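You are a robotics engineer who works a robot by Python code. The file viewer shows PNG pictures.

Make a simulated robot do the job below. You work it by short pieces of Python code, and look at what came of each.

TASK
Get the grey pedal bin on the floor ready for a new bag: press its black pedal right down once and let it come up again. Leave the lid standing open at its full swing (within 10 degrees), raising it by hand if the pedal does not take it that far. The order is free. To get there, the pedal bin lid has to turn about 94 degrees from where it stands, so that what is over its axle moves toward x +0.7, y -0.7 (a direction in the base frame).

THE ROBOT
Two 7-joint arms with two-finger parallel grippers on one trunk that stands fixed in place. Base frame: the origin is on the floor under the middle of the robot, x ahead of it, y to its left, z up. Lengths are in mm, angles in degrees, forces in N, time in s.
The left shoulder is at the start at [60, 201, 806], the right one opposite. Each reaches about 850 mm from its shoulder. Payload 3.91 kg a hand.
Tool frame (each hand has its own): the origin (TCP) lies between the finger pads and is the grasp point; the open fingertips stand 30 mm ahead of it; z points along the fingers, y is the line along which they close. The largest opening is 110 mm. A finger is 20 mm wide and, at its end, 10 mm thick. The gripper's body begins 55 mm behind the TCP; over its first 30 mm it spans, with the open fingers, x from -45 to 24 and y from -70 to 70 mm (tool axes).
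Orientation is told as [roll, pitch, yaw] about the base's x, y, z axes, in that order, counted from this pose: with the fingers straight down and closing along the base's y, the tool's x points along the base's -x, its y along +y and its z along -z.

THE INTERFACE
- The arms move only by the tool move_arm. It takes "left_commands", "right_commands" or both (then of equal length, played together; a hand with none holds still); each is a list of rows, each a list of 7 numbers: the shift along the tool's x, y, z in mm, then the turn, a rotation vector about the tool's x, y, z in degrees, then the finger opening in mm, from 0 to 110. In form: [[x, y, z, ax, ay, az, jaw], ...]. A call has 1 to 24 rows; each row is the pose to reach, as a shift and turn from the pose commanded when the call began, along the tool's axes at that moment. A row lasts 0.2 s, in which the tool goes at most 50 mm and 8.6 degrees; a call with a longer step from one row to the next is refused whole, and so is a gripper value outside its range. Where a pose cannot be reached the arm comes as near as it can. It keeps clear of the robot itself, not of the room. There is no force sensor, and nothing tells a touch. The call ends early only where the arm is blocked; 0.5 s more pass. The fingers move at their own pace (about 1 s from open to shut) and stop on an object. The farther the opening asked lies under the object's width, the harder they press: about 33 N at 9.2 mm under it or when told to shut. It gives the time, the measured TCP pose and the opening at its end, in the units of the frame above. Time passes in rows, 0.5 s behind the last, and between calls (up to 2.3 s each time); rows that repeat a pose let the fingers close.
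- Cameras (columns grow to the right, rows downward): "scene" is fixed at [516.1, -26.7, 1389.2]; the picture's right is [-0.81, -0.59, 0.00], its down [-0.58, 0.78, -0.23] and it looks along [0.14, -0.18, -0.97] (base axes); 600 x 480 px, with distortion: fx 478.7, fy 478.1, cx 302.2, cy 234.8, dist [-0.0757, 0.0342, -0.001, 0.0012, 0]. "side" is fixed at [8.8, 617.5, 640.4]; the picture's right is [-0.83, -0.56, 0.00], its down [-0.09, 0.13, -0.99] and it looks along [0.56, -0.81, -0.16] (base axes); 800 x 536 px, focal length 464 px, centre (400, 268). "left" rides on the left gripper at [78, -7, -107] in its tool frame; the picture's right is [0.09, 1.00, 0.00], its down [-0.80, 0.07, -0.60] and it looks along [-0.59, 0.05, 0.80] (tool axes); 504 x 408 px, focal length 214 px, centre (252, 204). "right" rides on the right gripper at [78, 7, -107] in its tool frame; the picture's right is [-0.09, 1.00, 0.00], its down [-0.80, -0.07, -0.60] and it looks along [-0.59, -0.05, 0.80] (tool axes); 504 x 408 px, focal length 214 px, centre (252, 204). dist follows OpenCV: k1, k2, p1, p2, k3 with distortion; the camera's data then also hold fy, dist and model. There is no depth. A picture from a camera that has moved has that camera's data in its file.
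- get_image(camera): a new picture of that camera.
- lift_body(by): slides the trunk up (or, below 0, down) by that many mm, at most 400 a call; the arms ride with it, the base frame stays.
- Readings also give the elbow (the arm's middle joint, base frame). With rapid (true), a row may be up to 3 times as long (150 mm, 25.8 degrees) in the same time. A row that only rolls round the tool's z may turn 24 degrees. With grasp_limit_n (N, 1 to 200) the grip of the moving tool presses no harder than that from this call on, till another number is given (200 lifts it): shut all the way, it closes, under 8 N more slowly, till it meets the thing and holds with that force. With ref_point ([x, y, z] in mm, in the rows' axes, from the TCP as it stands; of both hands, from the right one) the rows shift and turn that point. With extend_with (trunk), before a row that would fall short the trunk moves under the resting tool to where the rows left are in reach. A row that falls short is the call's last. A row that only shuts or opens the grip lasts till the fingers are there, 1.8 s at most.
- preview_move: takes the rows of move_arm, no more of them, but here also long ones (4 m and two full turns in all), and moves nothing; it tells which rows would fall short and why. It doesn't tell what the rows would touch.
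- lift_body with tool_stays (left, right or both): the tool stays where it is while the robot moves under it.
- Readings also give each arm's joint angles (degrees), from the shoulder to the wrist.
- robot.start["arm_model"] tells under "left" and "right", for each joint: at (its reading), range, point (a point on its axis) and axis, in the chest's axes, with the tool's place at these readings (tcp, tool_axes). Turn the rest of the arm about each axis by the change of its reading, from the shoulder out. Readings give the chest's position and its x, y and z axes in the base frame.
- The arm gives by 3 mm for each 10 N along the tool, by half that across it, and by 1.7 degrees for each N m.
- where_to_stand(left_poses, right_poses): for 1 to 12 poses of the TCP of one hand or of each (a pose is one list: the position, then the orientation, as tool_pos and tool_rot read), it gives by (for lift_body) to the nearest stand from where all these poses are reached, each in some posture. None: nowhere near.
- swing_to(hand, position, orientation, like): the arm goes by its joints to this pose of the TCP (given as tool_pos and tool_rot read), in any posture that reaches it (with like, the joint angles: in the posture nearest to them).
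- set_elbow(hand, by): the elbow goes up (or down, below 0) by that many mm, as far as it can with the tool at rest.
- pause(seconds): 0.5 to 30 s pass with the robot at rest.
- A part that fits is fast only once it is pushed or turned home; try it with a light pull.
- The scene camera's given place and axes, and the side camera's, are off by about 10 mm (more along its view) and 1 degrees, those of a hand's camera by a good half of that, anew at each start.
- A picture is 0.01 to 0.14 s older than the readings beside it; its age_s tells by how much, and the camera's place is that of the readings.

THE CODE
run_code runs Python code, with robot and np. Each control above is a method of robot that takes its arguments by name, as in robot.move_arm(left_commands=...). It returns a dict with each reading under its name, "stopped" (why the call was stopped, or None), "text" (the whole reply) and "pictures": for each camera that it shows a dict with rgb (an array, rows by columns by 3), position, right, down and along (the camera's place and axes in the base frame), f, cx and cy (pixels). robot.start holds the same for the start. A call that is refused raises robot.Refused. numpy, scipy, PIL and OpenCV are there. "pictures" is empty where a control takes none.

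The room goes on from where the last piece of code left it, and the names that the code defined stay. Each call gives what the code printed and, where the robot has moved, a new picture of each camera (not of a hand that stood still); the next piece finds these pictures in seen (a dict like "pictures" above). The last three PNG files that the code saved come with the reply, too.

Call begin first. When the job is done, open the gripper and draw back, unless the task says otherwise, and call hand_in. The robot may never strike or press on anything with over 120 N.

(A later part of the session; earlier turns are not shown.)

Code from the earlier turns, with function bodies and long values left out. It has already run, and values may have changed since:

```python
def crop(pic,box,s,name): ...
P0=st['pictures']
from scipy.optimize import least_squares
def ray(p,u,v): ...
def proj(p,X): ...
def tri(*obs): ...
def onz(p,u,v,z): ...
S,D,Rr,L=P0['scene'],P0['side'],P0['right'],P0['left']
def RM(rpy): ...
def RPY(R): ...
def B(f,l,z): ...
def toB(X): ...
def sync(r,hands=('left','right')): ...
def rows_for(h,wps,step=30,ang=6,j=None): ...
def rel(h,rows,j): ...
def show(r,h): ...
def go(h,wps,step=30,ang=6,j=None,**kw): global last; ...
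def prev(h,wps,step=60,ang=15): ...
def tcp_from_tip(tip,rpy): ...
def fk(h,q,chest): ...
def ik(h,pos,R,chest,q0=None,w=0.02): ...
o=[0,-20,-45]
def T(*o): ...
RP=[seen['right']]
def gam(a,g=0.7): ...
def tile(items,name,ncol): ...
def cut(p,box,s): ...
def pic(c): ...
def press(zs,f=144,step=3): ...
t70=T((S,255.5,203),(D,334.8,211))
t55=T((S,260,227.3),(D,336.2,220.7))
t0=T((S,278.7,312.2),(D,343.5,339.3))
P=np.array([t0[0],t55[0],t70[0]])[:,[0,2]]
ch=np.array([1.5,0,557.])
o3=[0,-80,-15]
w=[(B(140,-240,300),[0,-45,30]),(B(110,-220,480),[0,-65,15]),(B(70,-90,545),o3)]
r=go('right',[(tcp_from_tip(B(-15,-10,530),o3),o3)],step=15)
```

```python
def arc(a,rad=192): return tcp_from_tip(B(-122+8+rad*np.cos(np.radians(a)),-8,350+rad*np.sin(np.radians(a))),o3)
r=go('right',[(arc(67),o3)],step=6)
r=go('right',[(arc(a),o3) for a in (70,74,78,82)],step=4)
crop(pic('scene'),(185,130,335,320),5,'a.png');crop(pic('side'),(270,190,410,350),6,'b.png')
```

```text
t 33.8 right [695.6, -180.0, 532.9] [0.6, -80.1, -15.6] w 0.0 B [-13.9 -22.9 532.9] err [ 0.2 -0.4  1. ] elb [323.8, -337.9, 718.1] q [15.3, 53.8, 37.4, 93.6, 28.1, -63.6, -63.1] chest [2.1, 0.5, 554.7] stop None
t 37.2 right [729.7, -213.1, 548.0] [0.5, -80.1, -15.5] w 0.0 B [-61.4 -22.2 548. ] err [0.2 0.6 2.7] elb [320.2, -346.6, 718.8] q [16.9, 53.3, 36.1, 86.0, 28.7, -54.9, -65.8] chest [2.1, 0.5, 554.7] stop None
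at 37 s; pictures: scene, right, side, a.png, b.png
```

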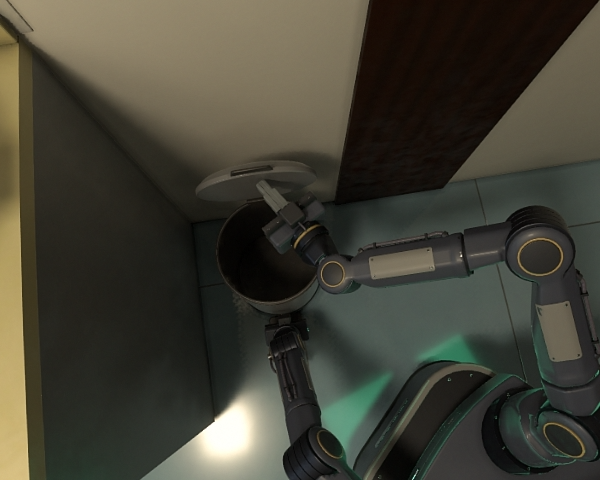

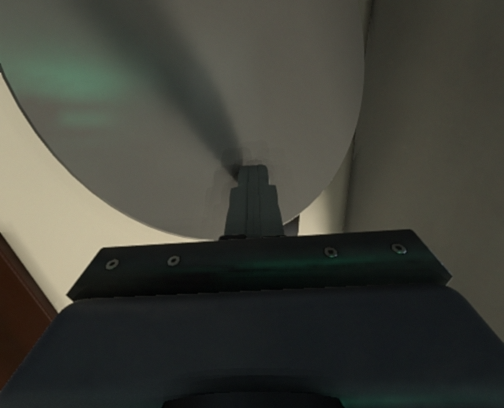

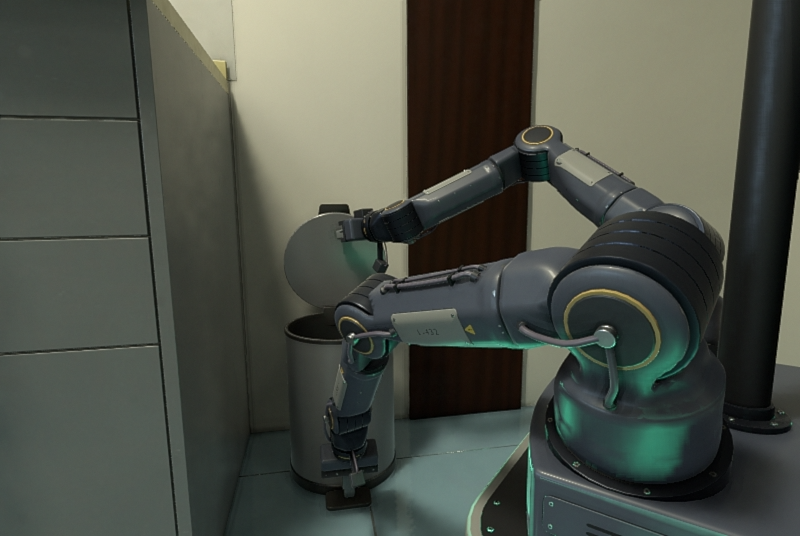

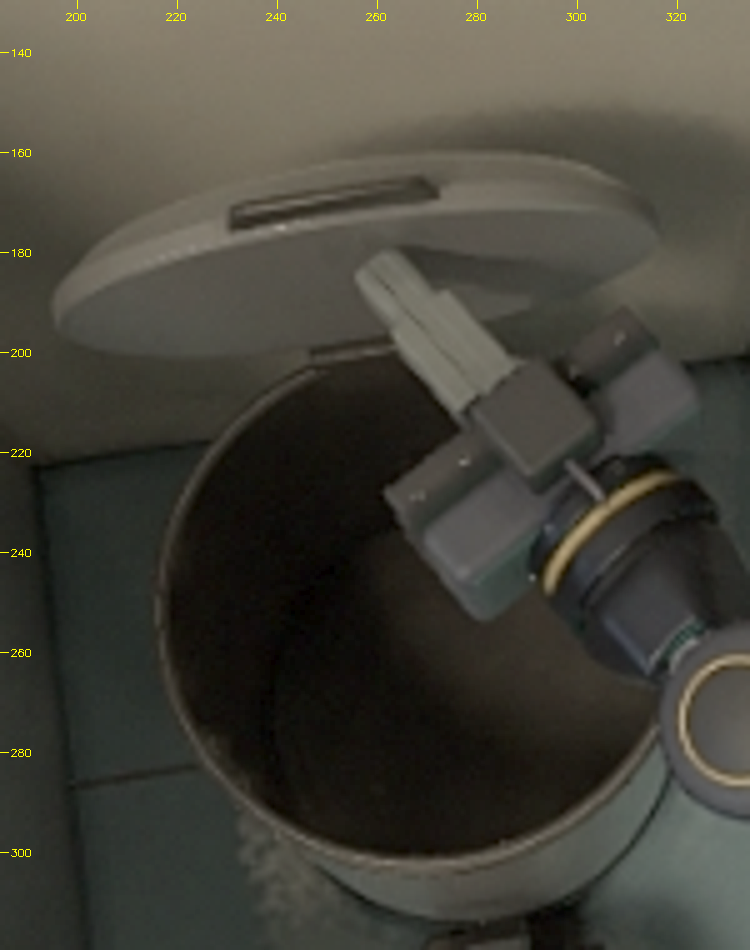

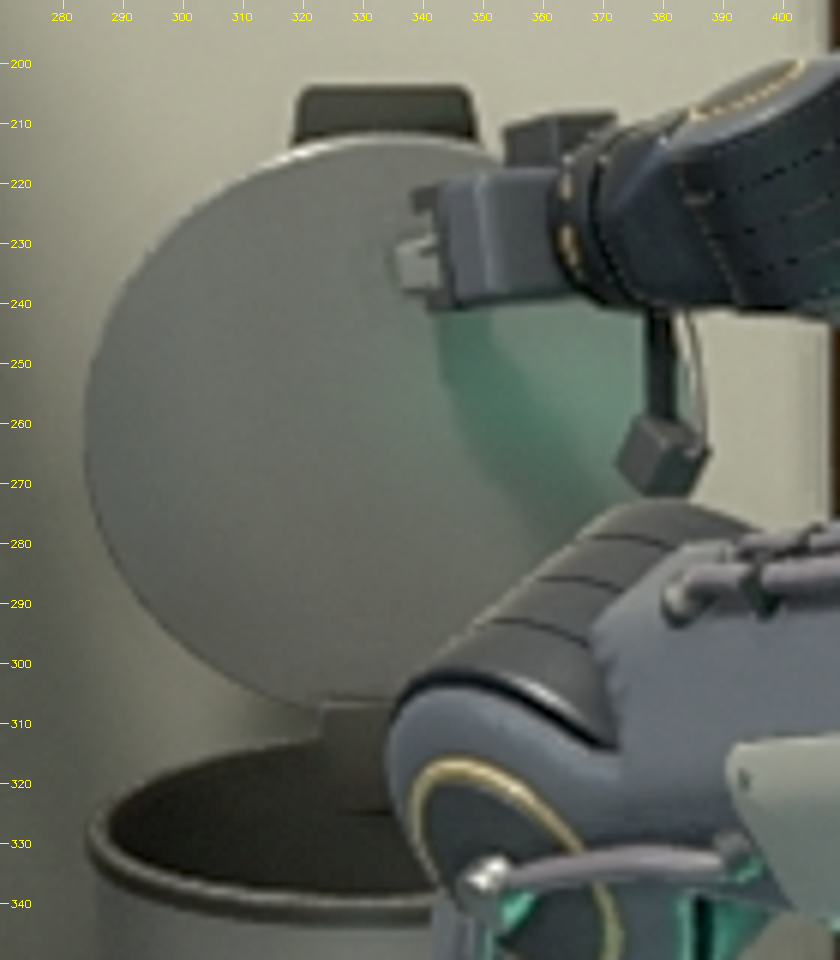

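```python
t82=T((S,251.3,168.8),(D,333.7,203.8)); print(t82, np.degrees(np.arctan2(t82[0][2]-350,t82[0][0]+122)))
a=[]
for ang in (86,89):
    r=go('right',[(arc(ang),o3)],step=2.5)
    robot.pause(seconds=1)
    a.append(cut(pic('scene'),(185,120,335,320),4))
tile(a,'a.png',2)
```

```text
(array([-88.1,   2.9, 612.5]), array([2.3, 2.3])) 82.64510545384518
t 38.8 right [739.2, -223.8, 548.6] [0.5, -80.1, -15.5] w 0.0 B [-75.7 -23.1 548.6] err [ 0.3 -0.7  1.9] elb [320.4, -345.5, 715.7] q [17.3, 53.6, 35.7, 83.8, 28.6, -52.7, -66.2] chest [2.1, 0.4, 554.7] stop None
t 41.1 right [746.7, -230.8, 548.9] [0.4, -80.0, -15.4] w 0.0 B [-85.9 -22.7 548.9] err [ 0.7 -0.5  1.7] elb [321.2, -345.2, 713.1] q [17.4, 54.0, 35.3, 81.9, 28.6, -51.0, -66.7] chest [2.2, 0.4, 554.7] stop None
at 42 s; pictures: scene, right, side, a.png
```

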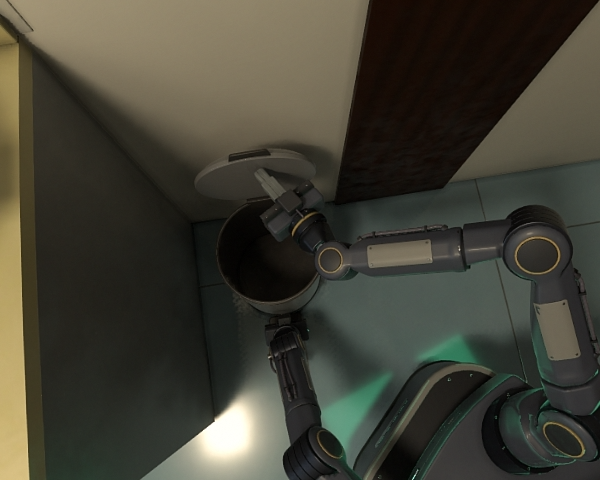

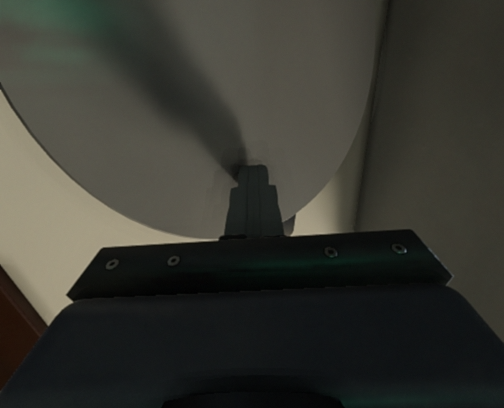

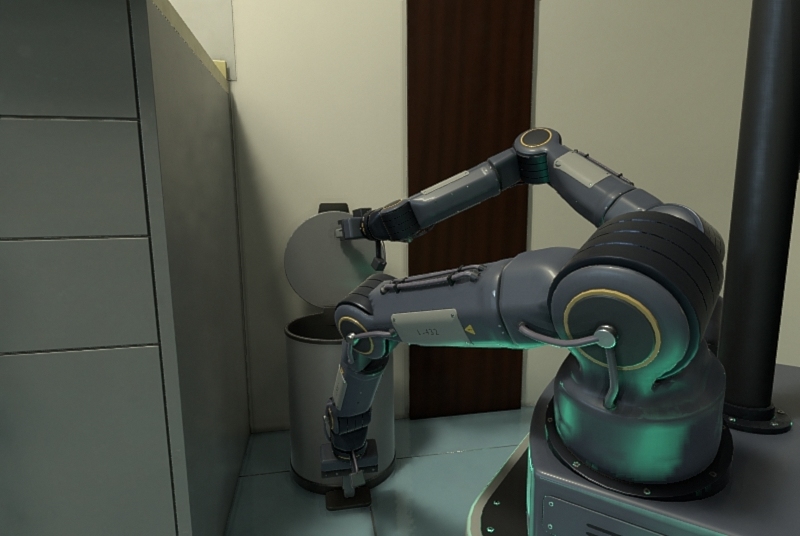

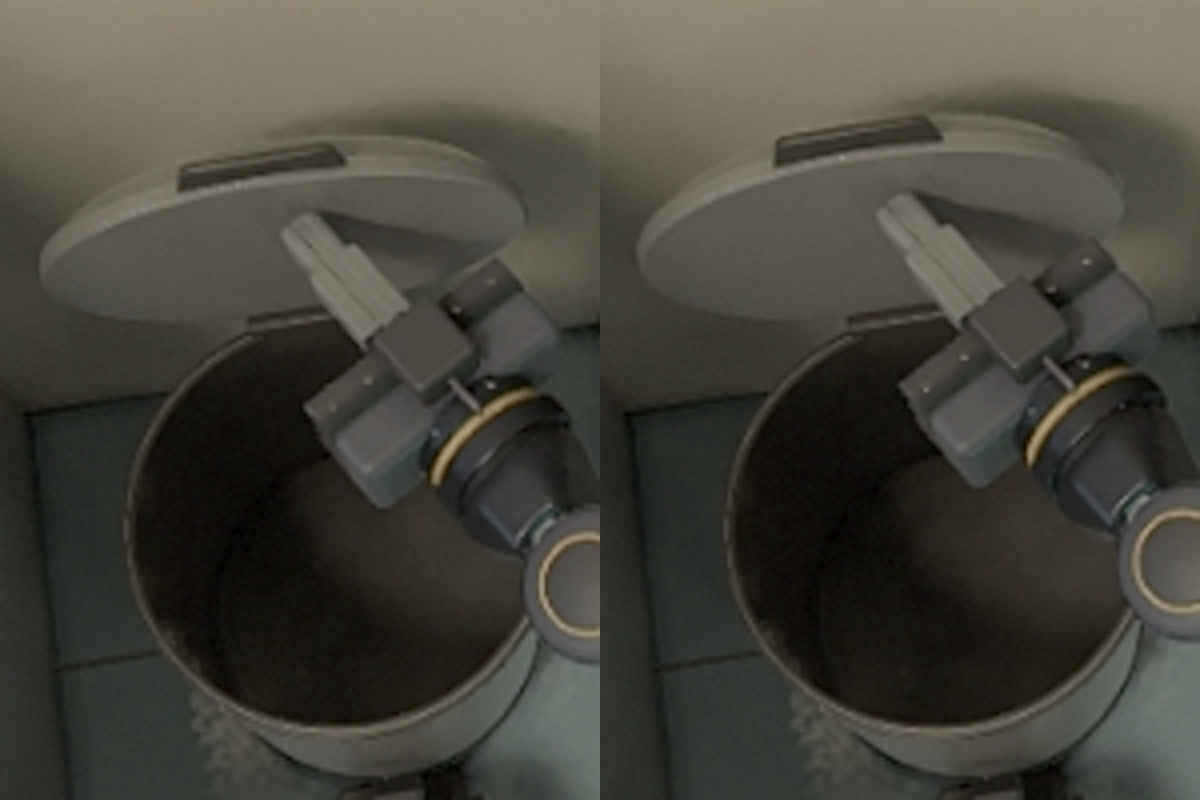

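```python
a=[]
for ang in (91,93):
    r=go('right',[(arc(ang),o3)],step=2)
    robot.pause(seconds=1)
    a.append(cut(pic('scene'),(185,120,335,320),4))
tile(a,'a.png',2)
crop(pic('scene'),(185,120,335,220),6,'b.png');crop(pic('side'),(270,190,410,350),6,'c.png')
```

```text
t 43.5 right [751.5, -236.3, 548.8] [0.5, -80.2, -15.6] w 0.0 B [-93.2 -23.2 548.8] err [ 0.7 -1.3  1.6] elb [321.7, -351.0, 709.9] q [18.4, 54.8, 36.4, 80.5, 28.2, -50.3, -67.8] chest [2.2, 0.4, 555.1] stop None
t 45.8 right [756.6, -239.3, 548.6] [0.5, -80.2, -15.6] w 0.0 B [-98.9 -21.7 548.6] err [1.1 0.4 1.7] elb [324.7, -348.9, 703.9] q [18.5, 55.1, 36.2, 79.4, 28.1, -49.2, -68.0] chest [2.2, 0.4, 555.1] stop None
at 47 s; pictures: scene, right, side, a.png, b.png, c.png
```

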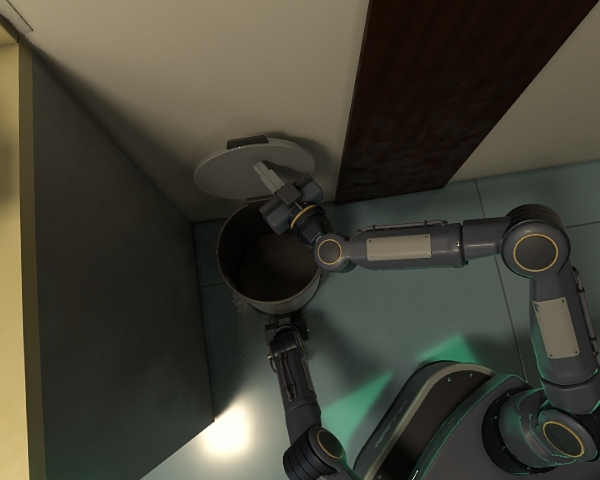

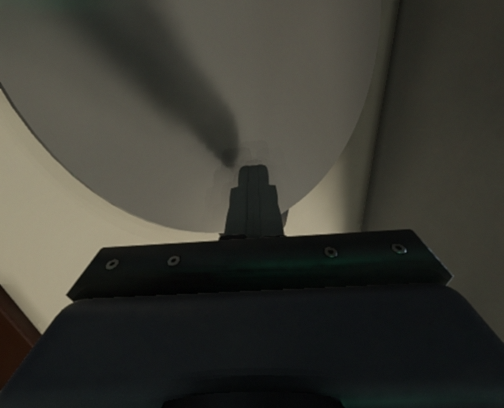

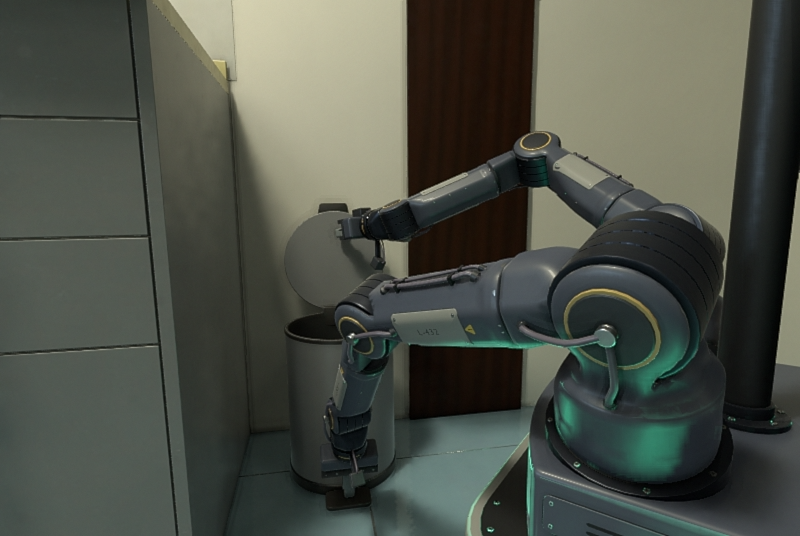

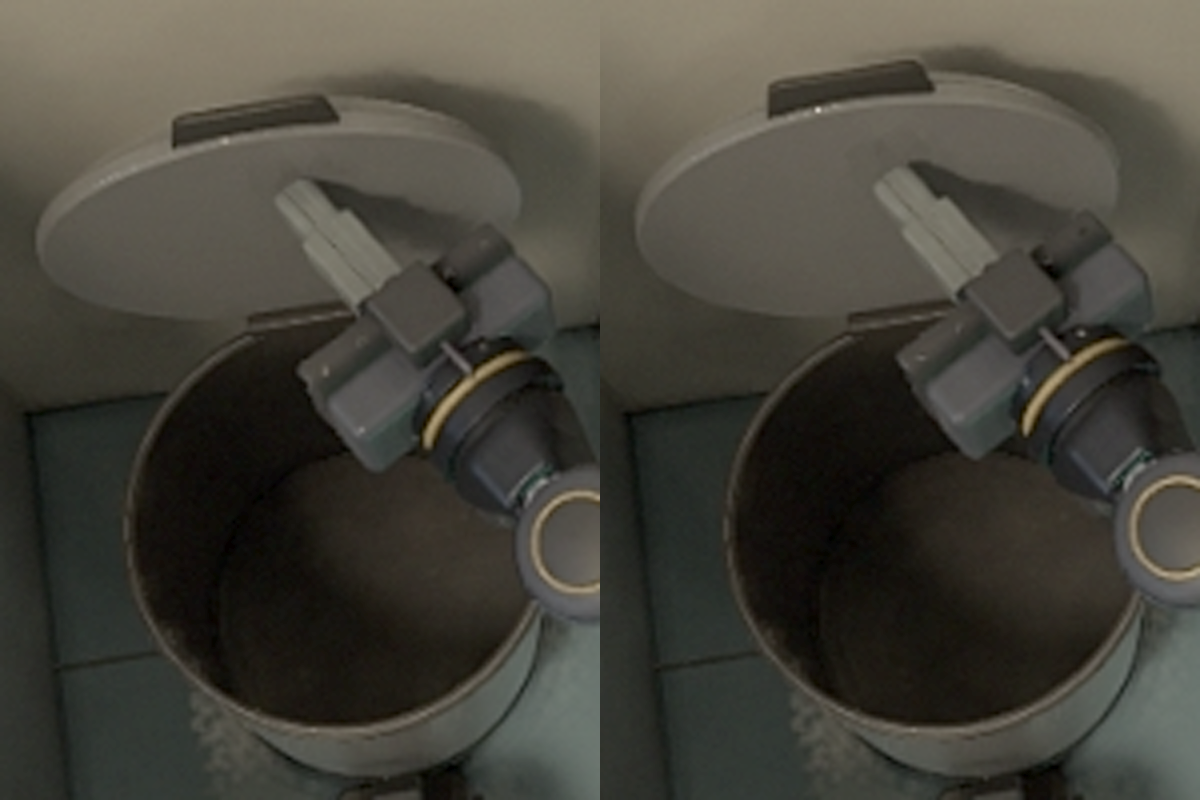

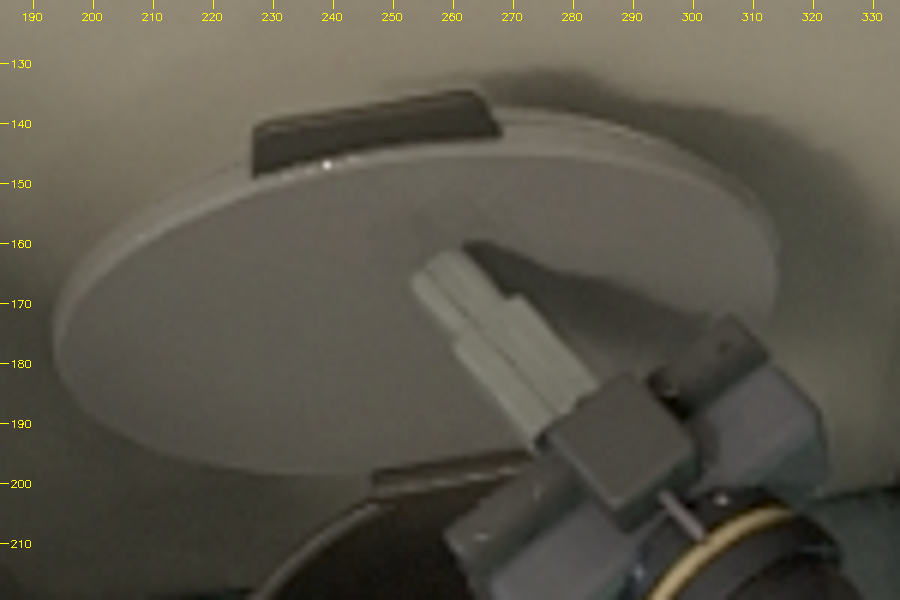

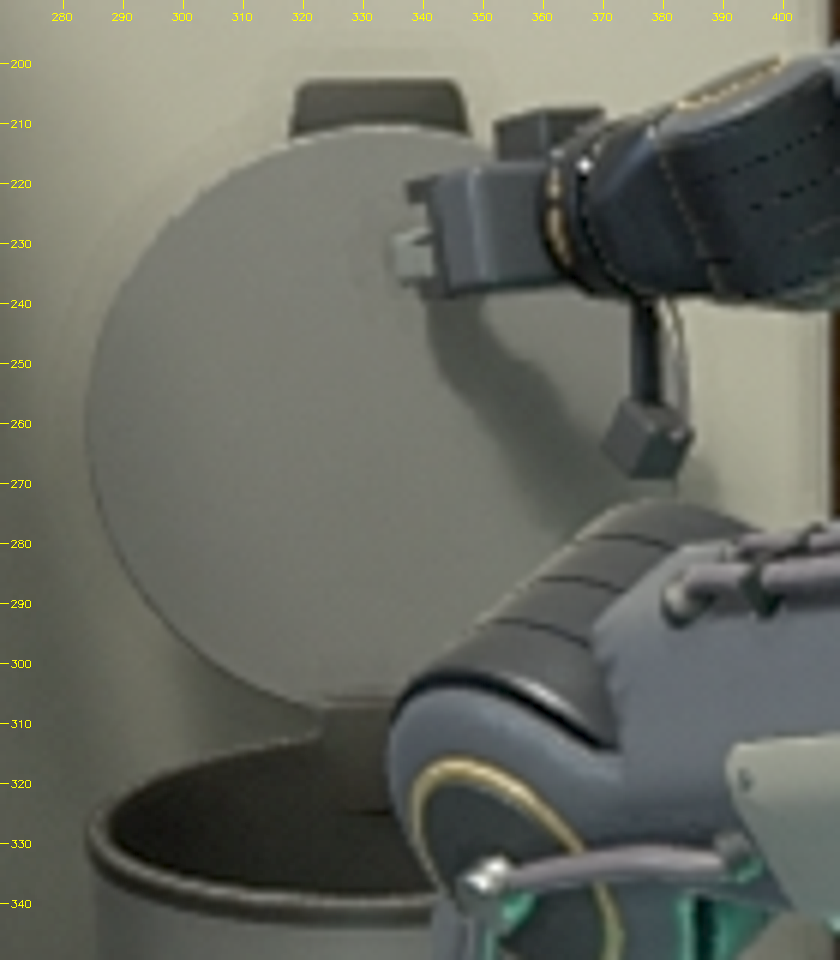

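```python
t94=T((S,245.5,137.3),(D,332.5,202.7)); print(t94, np.degrees(np.arctan2(t94[0][2]-350,t94[0][0]+122)))
press([24,40,62],step=2.5)
```

```text
(array([-147.6,    4.4,  613.8]), array([1.1, 1.1])) 95.5332252503972
t 48.2 left [594.5, -45.4, 51.7] [-0.2, -19.9, -45.3] w 0.1 B [152.8   0.8  51.7] err [ 0.2 -1.9 -0.5] elb [382.7, 133.0, 482.5] q [-7.5, 106.0, 3.9, 42.0, -30.1, 21.2, -14.5] chest [1.8, -1.6, 554.6] stop None
   z cmd 24 tip [142.6   0.6  23.5]
t 50.2 left [593.4, -45.4, 68.0] [-0.2, -19.9, -45.3] w 0.1 B [153.6  -0.   68. ] err [-0.9 -1.9 -0.2] elb [388.5, 128.3, 502.4] q [-8.4, 102.9, 3.2, 45.8, -30.0, 20.6, -13.2] chest [1.8, -1.6, 554.6] stop None
   z cmd 40 tip [143.4  -0.2  39.8]
t 52.2 left [592.4, -44.0, 89.4] [-0.2, -19.9, -45.3] w 0.1 B [155.3   0.3  89.4] err [-1.9 -0.5 -0.8] elb [388.7, 131.1, 524.3] q [-9.5, 99.0, 2.3, 50.5, -29.7, 19.8, -11.7] chest [1.8, -1.6, 554.6] stop None
   z cmd 62 tip [145.1   0.1  61.2]
at 52 s; pictures: scene, left, side, a.png, b.png
```

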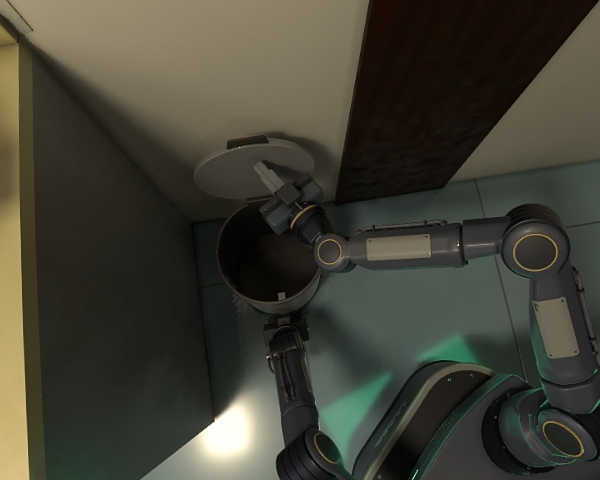

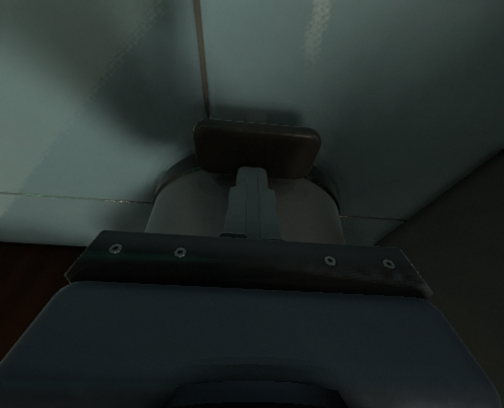

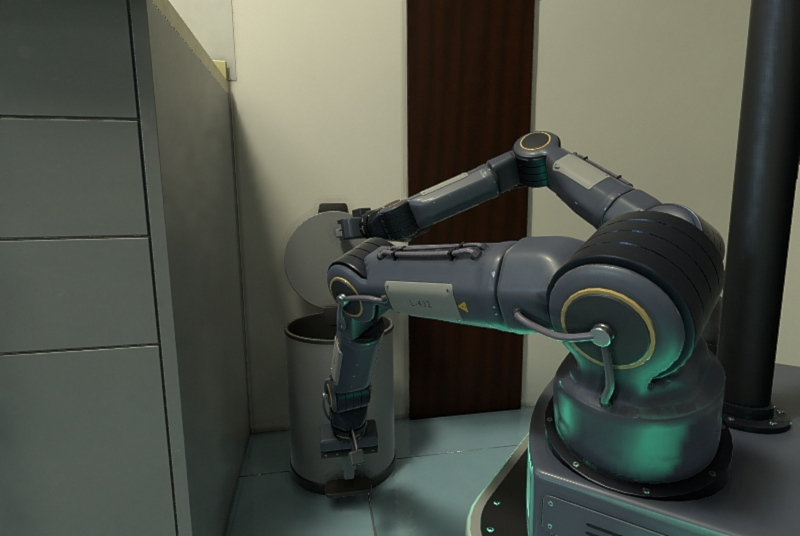

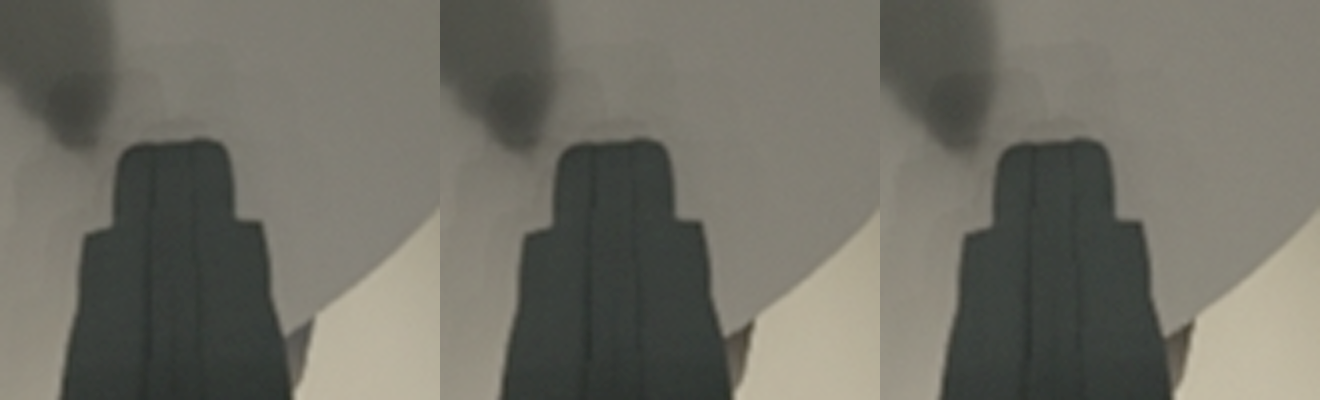

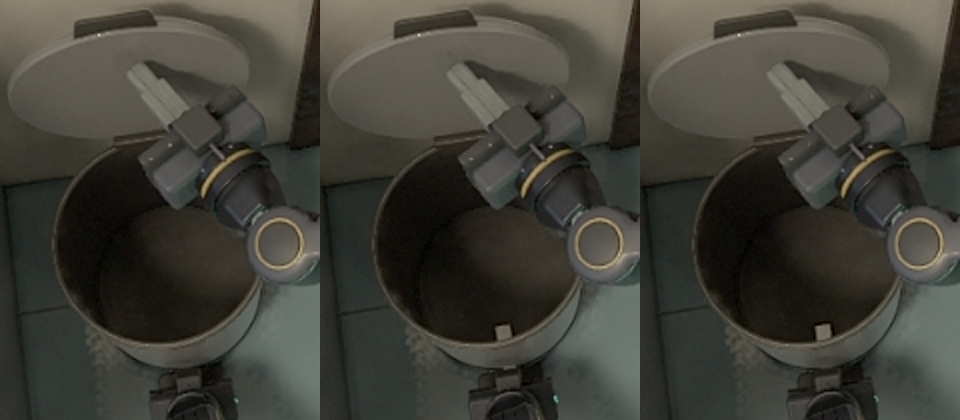

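```python
r=go('right',[(B(-20,-40,548),o3)],step=12)
r=go('right',[(B(70,-110,540),o3),(B(110,-240,520),[0,-60,15])])
r=go('right',[(B(110,-260,520),[0,-55,15])],j=110)
r=go('left',[(B(230,0,160),o),(B(290,30,380),o),(B(310,60,480),o)],step=25)
r=go('left',[(B(310,60,480),o)],j=110)
r=robot.pause(seconds=5)
Sf,Df=pic('scene'),pic('side')
tile([cut(P0['scene'],(185,120,345,345),3),cut(Sf,(185,120,345,345),3)],'a.png',2)
tile([cut(P0['side'],(260,190,420,520),3),cut(Df,(260,190,420,520),3)],'b.png',2)
```

```text
t 54.0 right [686.8, -196.0, 549.5] [0.5, -80.2, -15.5] w 0.0 B [-19.  -40.4 549.5] err [-1.1  0.4  1.5] elb [306.6, -350.0, 733.0] q [17.6, 50.2, 38.1, 96.0, 28.8, -62.0, -63.2] chest [1.4, -0.2, 556.1] stop None
t 56.4 right [455.3, -247.6, 520.3] [-0.2, -60.0, 15.1] w 0.0 B [ 108.3 -240.6  520.3] err [ 0.8 -1.7  0.3] elb [79.0, -379.9, 841.6] q [76.0, 12.4, 65.6, 135.1, -18.6, -16.0, -22.4] chest [0.2, -0.8, 555.4] stop None
t 57.6 right [439.9, -260.3, 520.2] [0.1, -55.2, 15.1] w 108.7 B [ 110.2 -260.5  520.2] err [-0.5 -0.2  0.2] elb [53.4, -375.1, 844.9] q [94.9, 10.6, 83.0, 134.3, -26.6, -7.2, -14.2] chest [0.2, -0.8, 555.4] stop None
t 62.1 left [524.0, 107.0, 478.1] [-0.2, -19.9, -45.2] w 0.1 B [310.4  58.7 478.1] err [-1.2 -0.6 -1.9] elb [242.8, 294.9, 826.6] q [-1.6, 32.3, 12.9, 96.7, -22.9, 41.1, -19.8] chest [-0.1, -0.5, 555.5] stop None
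t 63.4 left [524.2, 108.0, 477.1] [-0.4, -20.2, -45.1] w 110.1 B [311.   59.5 477.1] err [-1.   0.4 -2.9] elb [241.0, 294.9, 823.0] q [-1.4, 32.4, 13.0, 96.7, -22.7, 41.0, -20.1] chest [-0.1, -0.5, 555.5] stop None
at 68 s; pictures: scene, right, left, side, a.png, b.png
```

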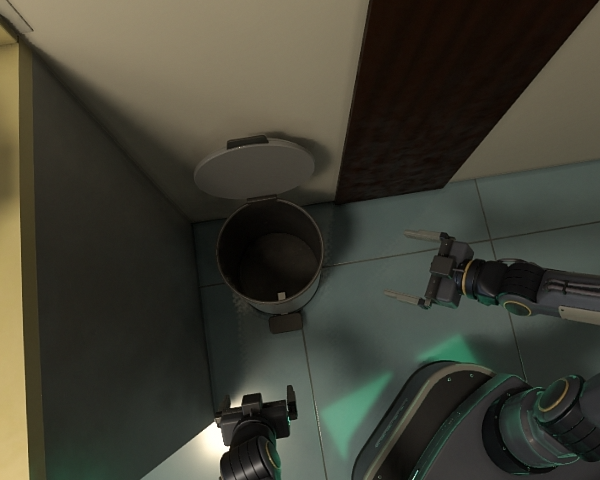

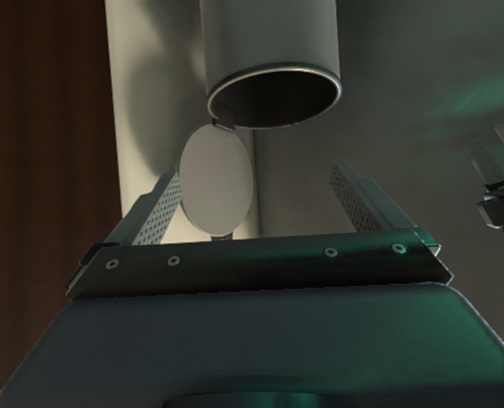

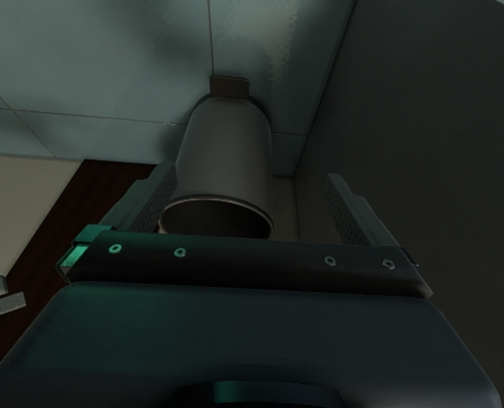

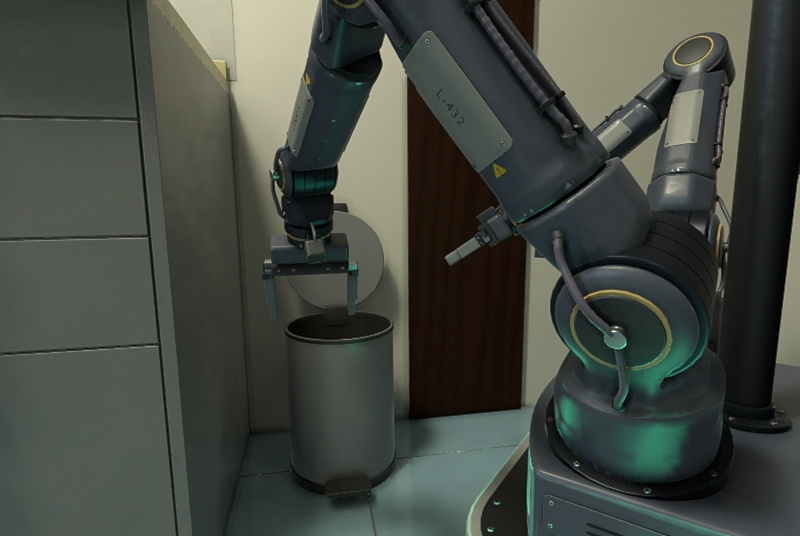

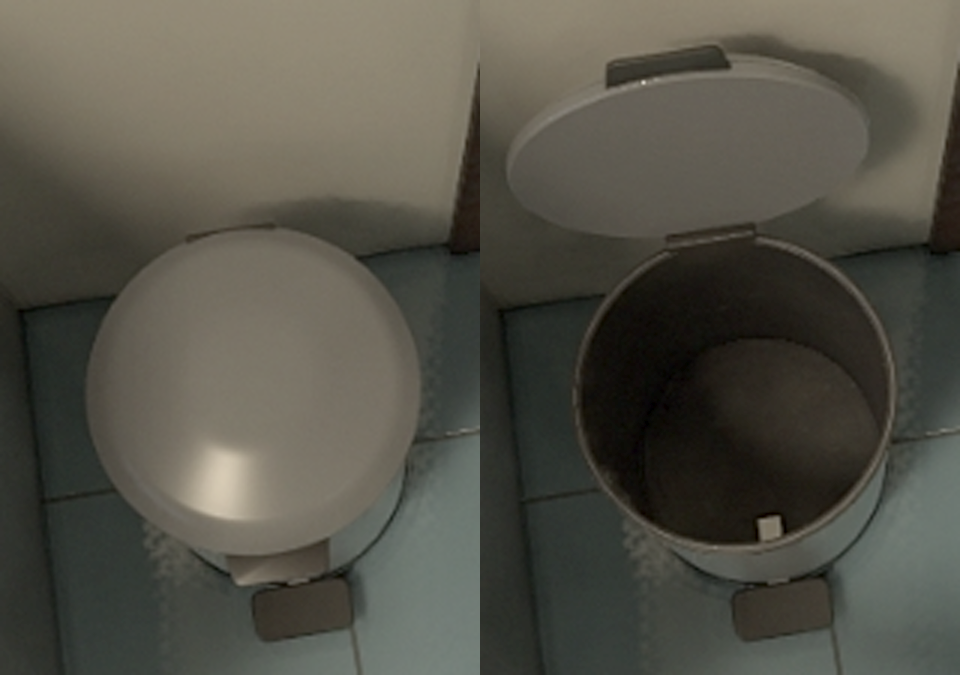

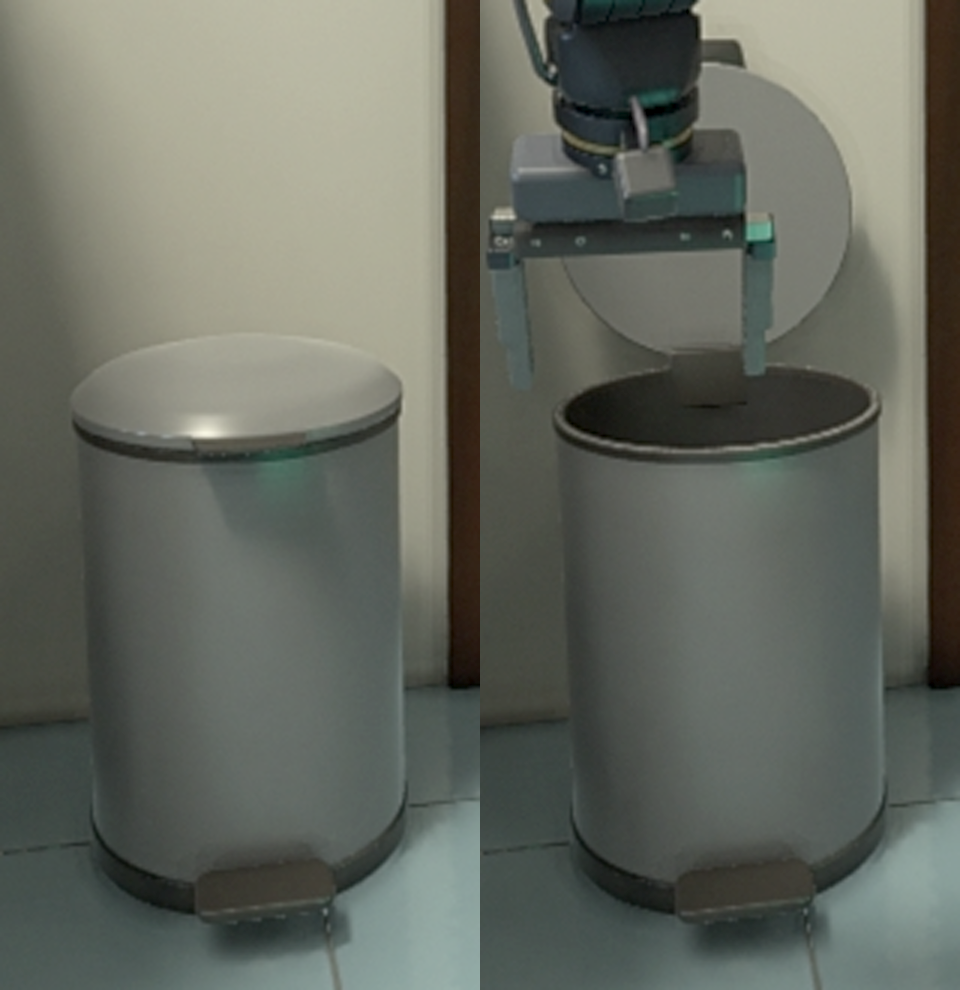

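Request:
hand_in()

```text
Handed in.
```

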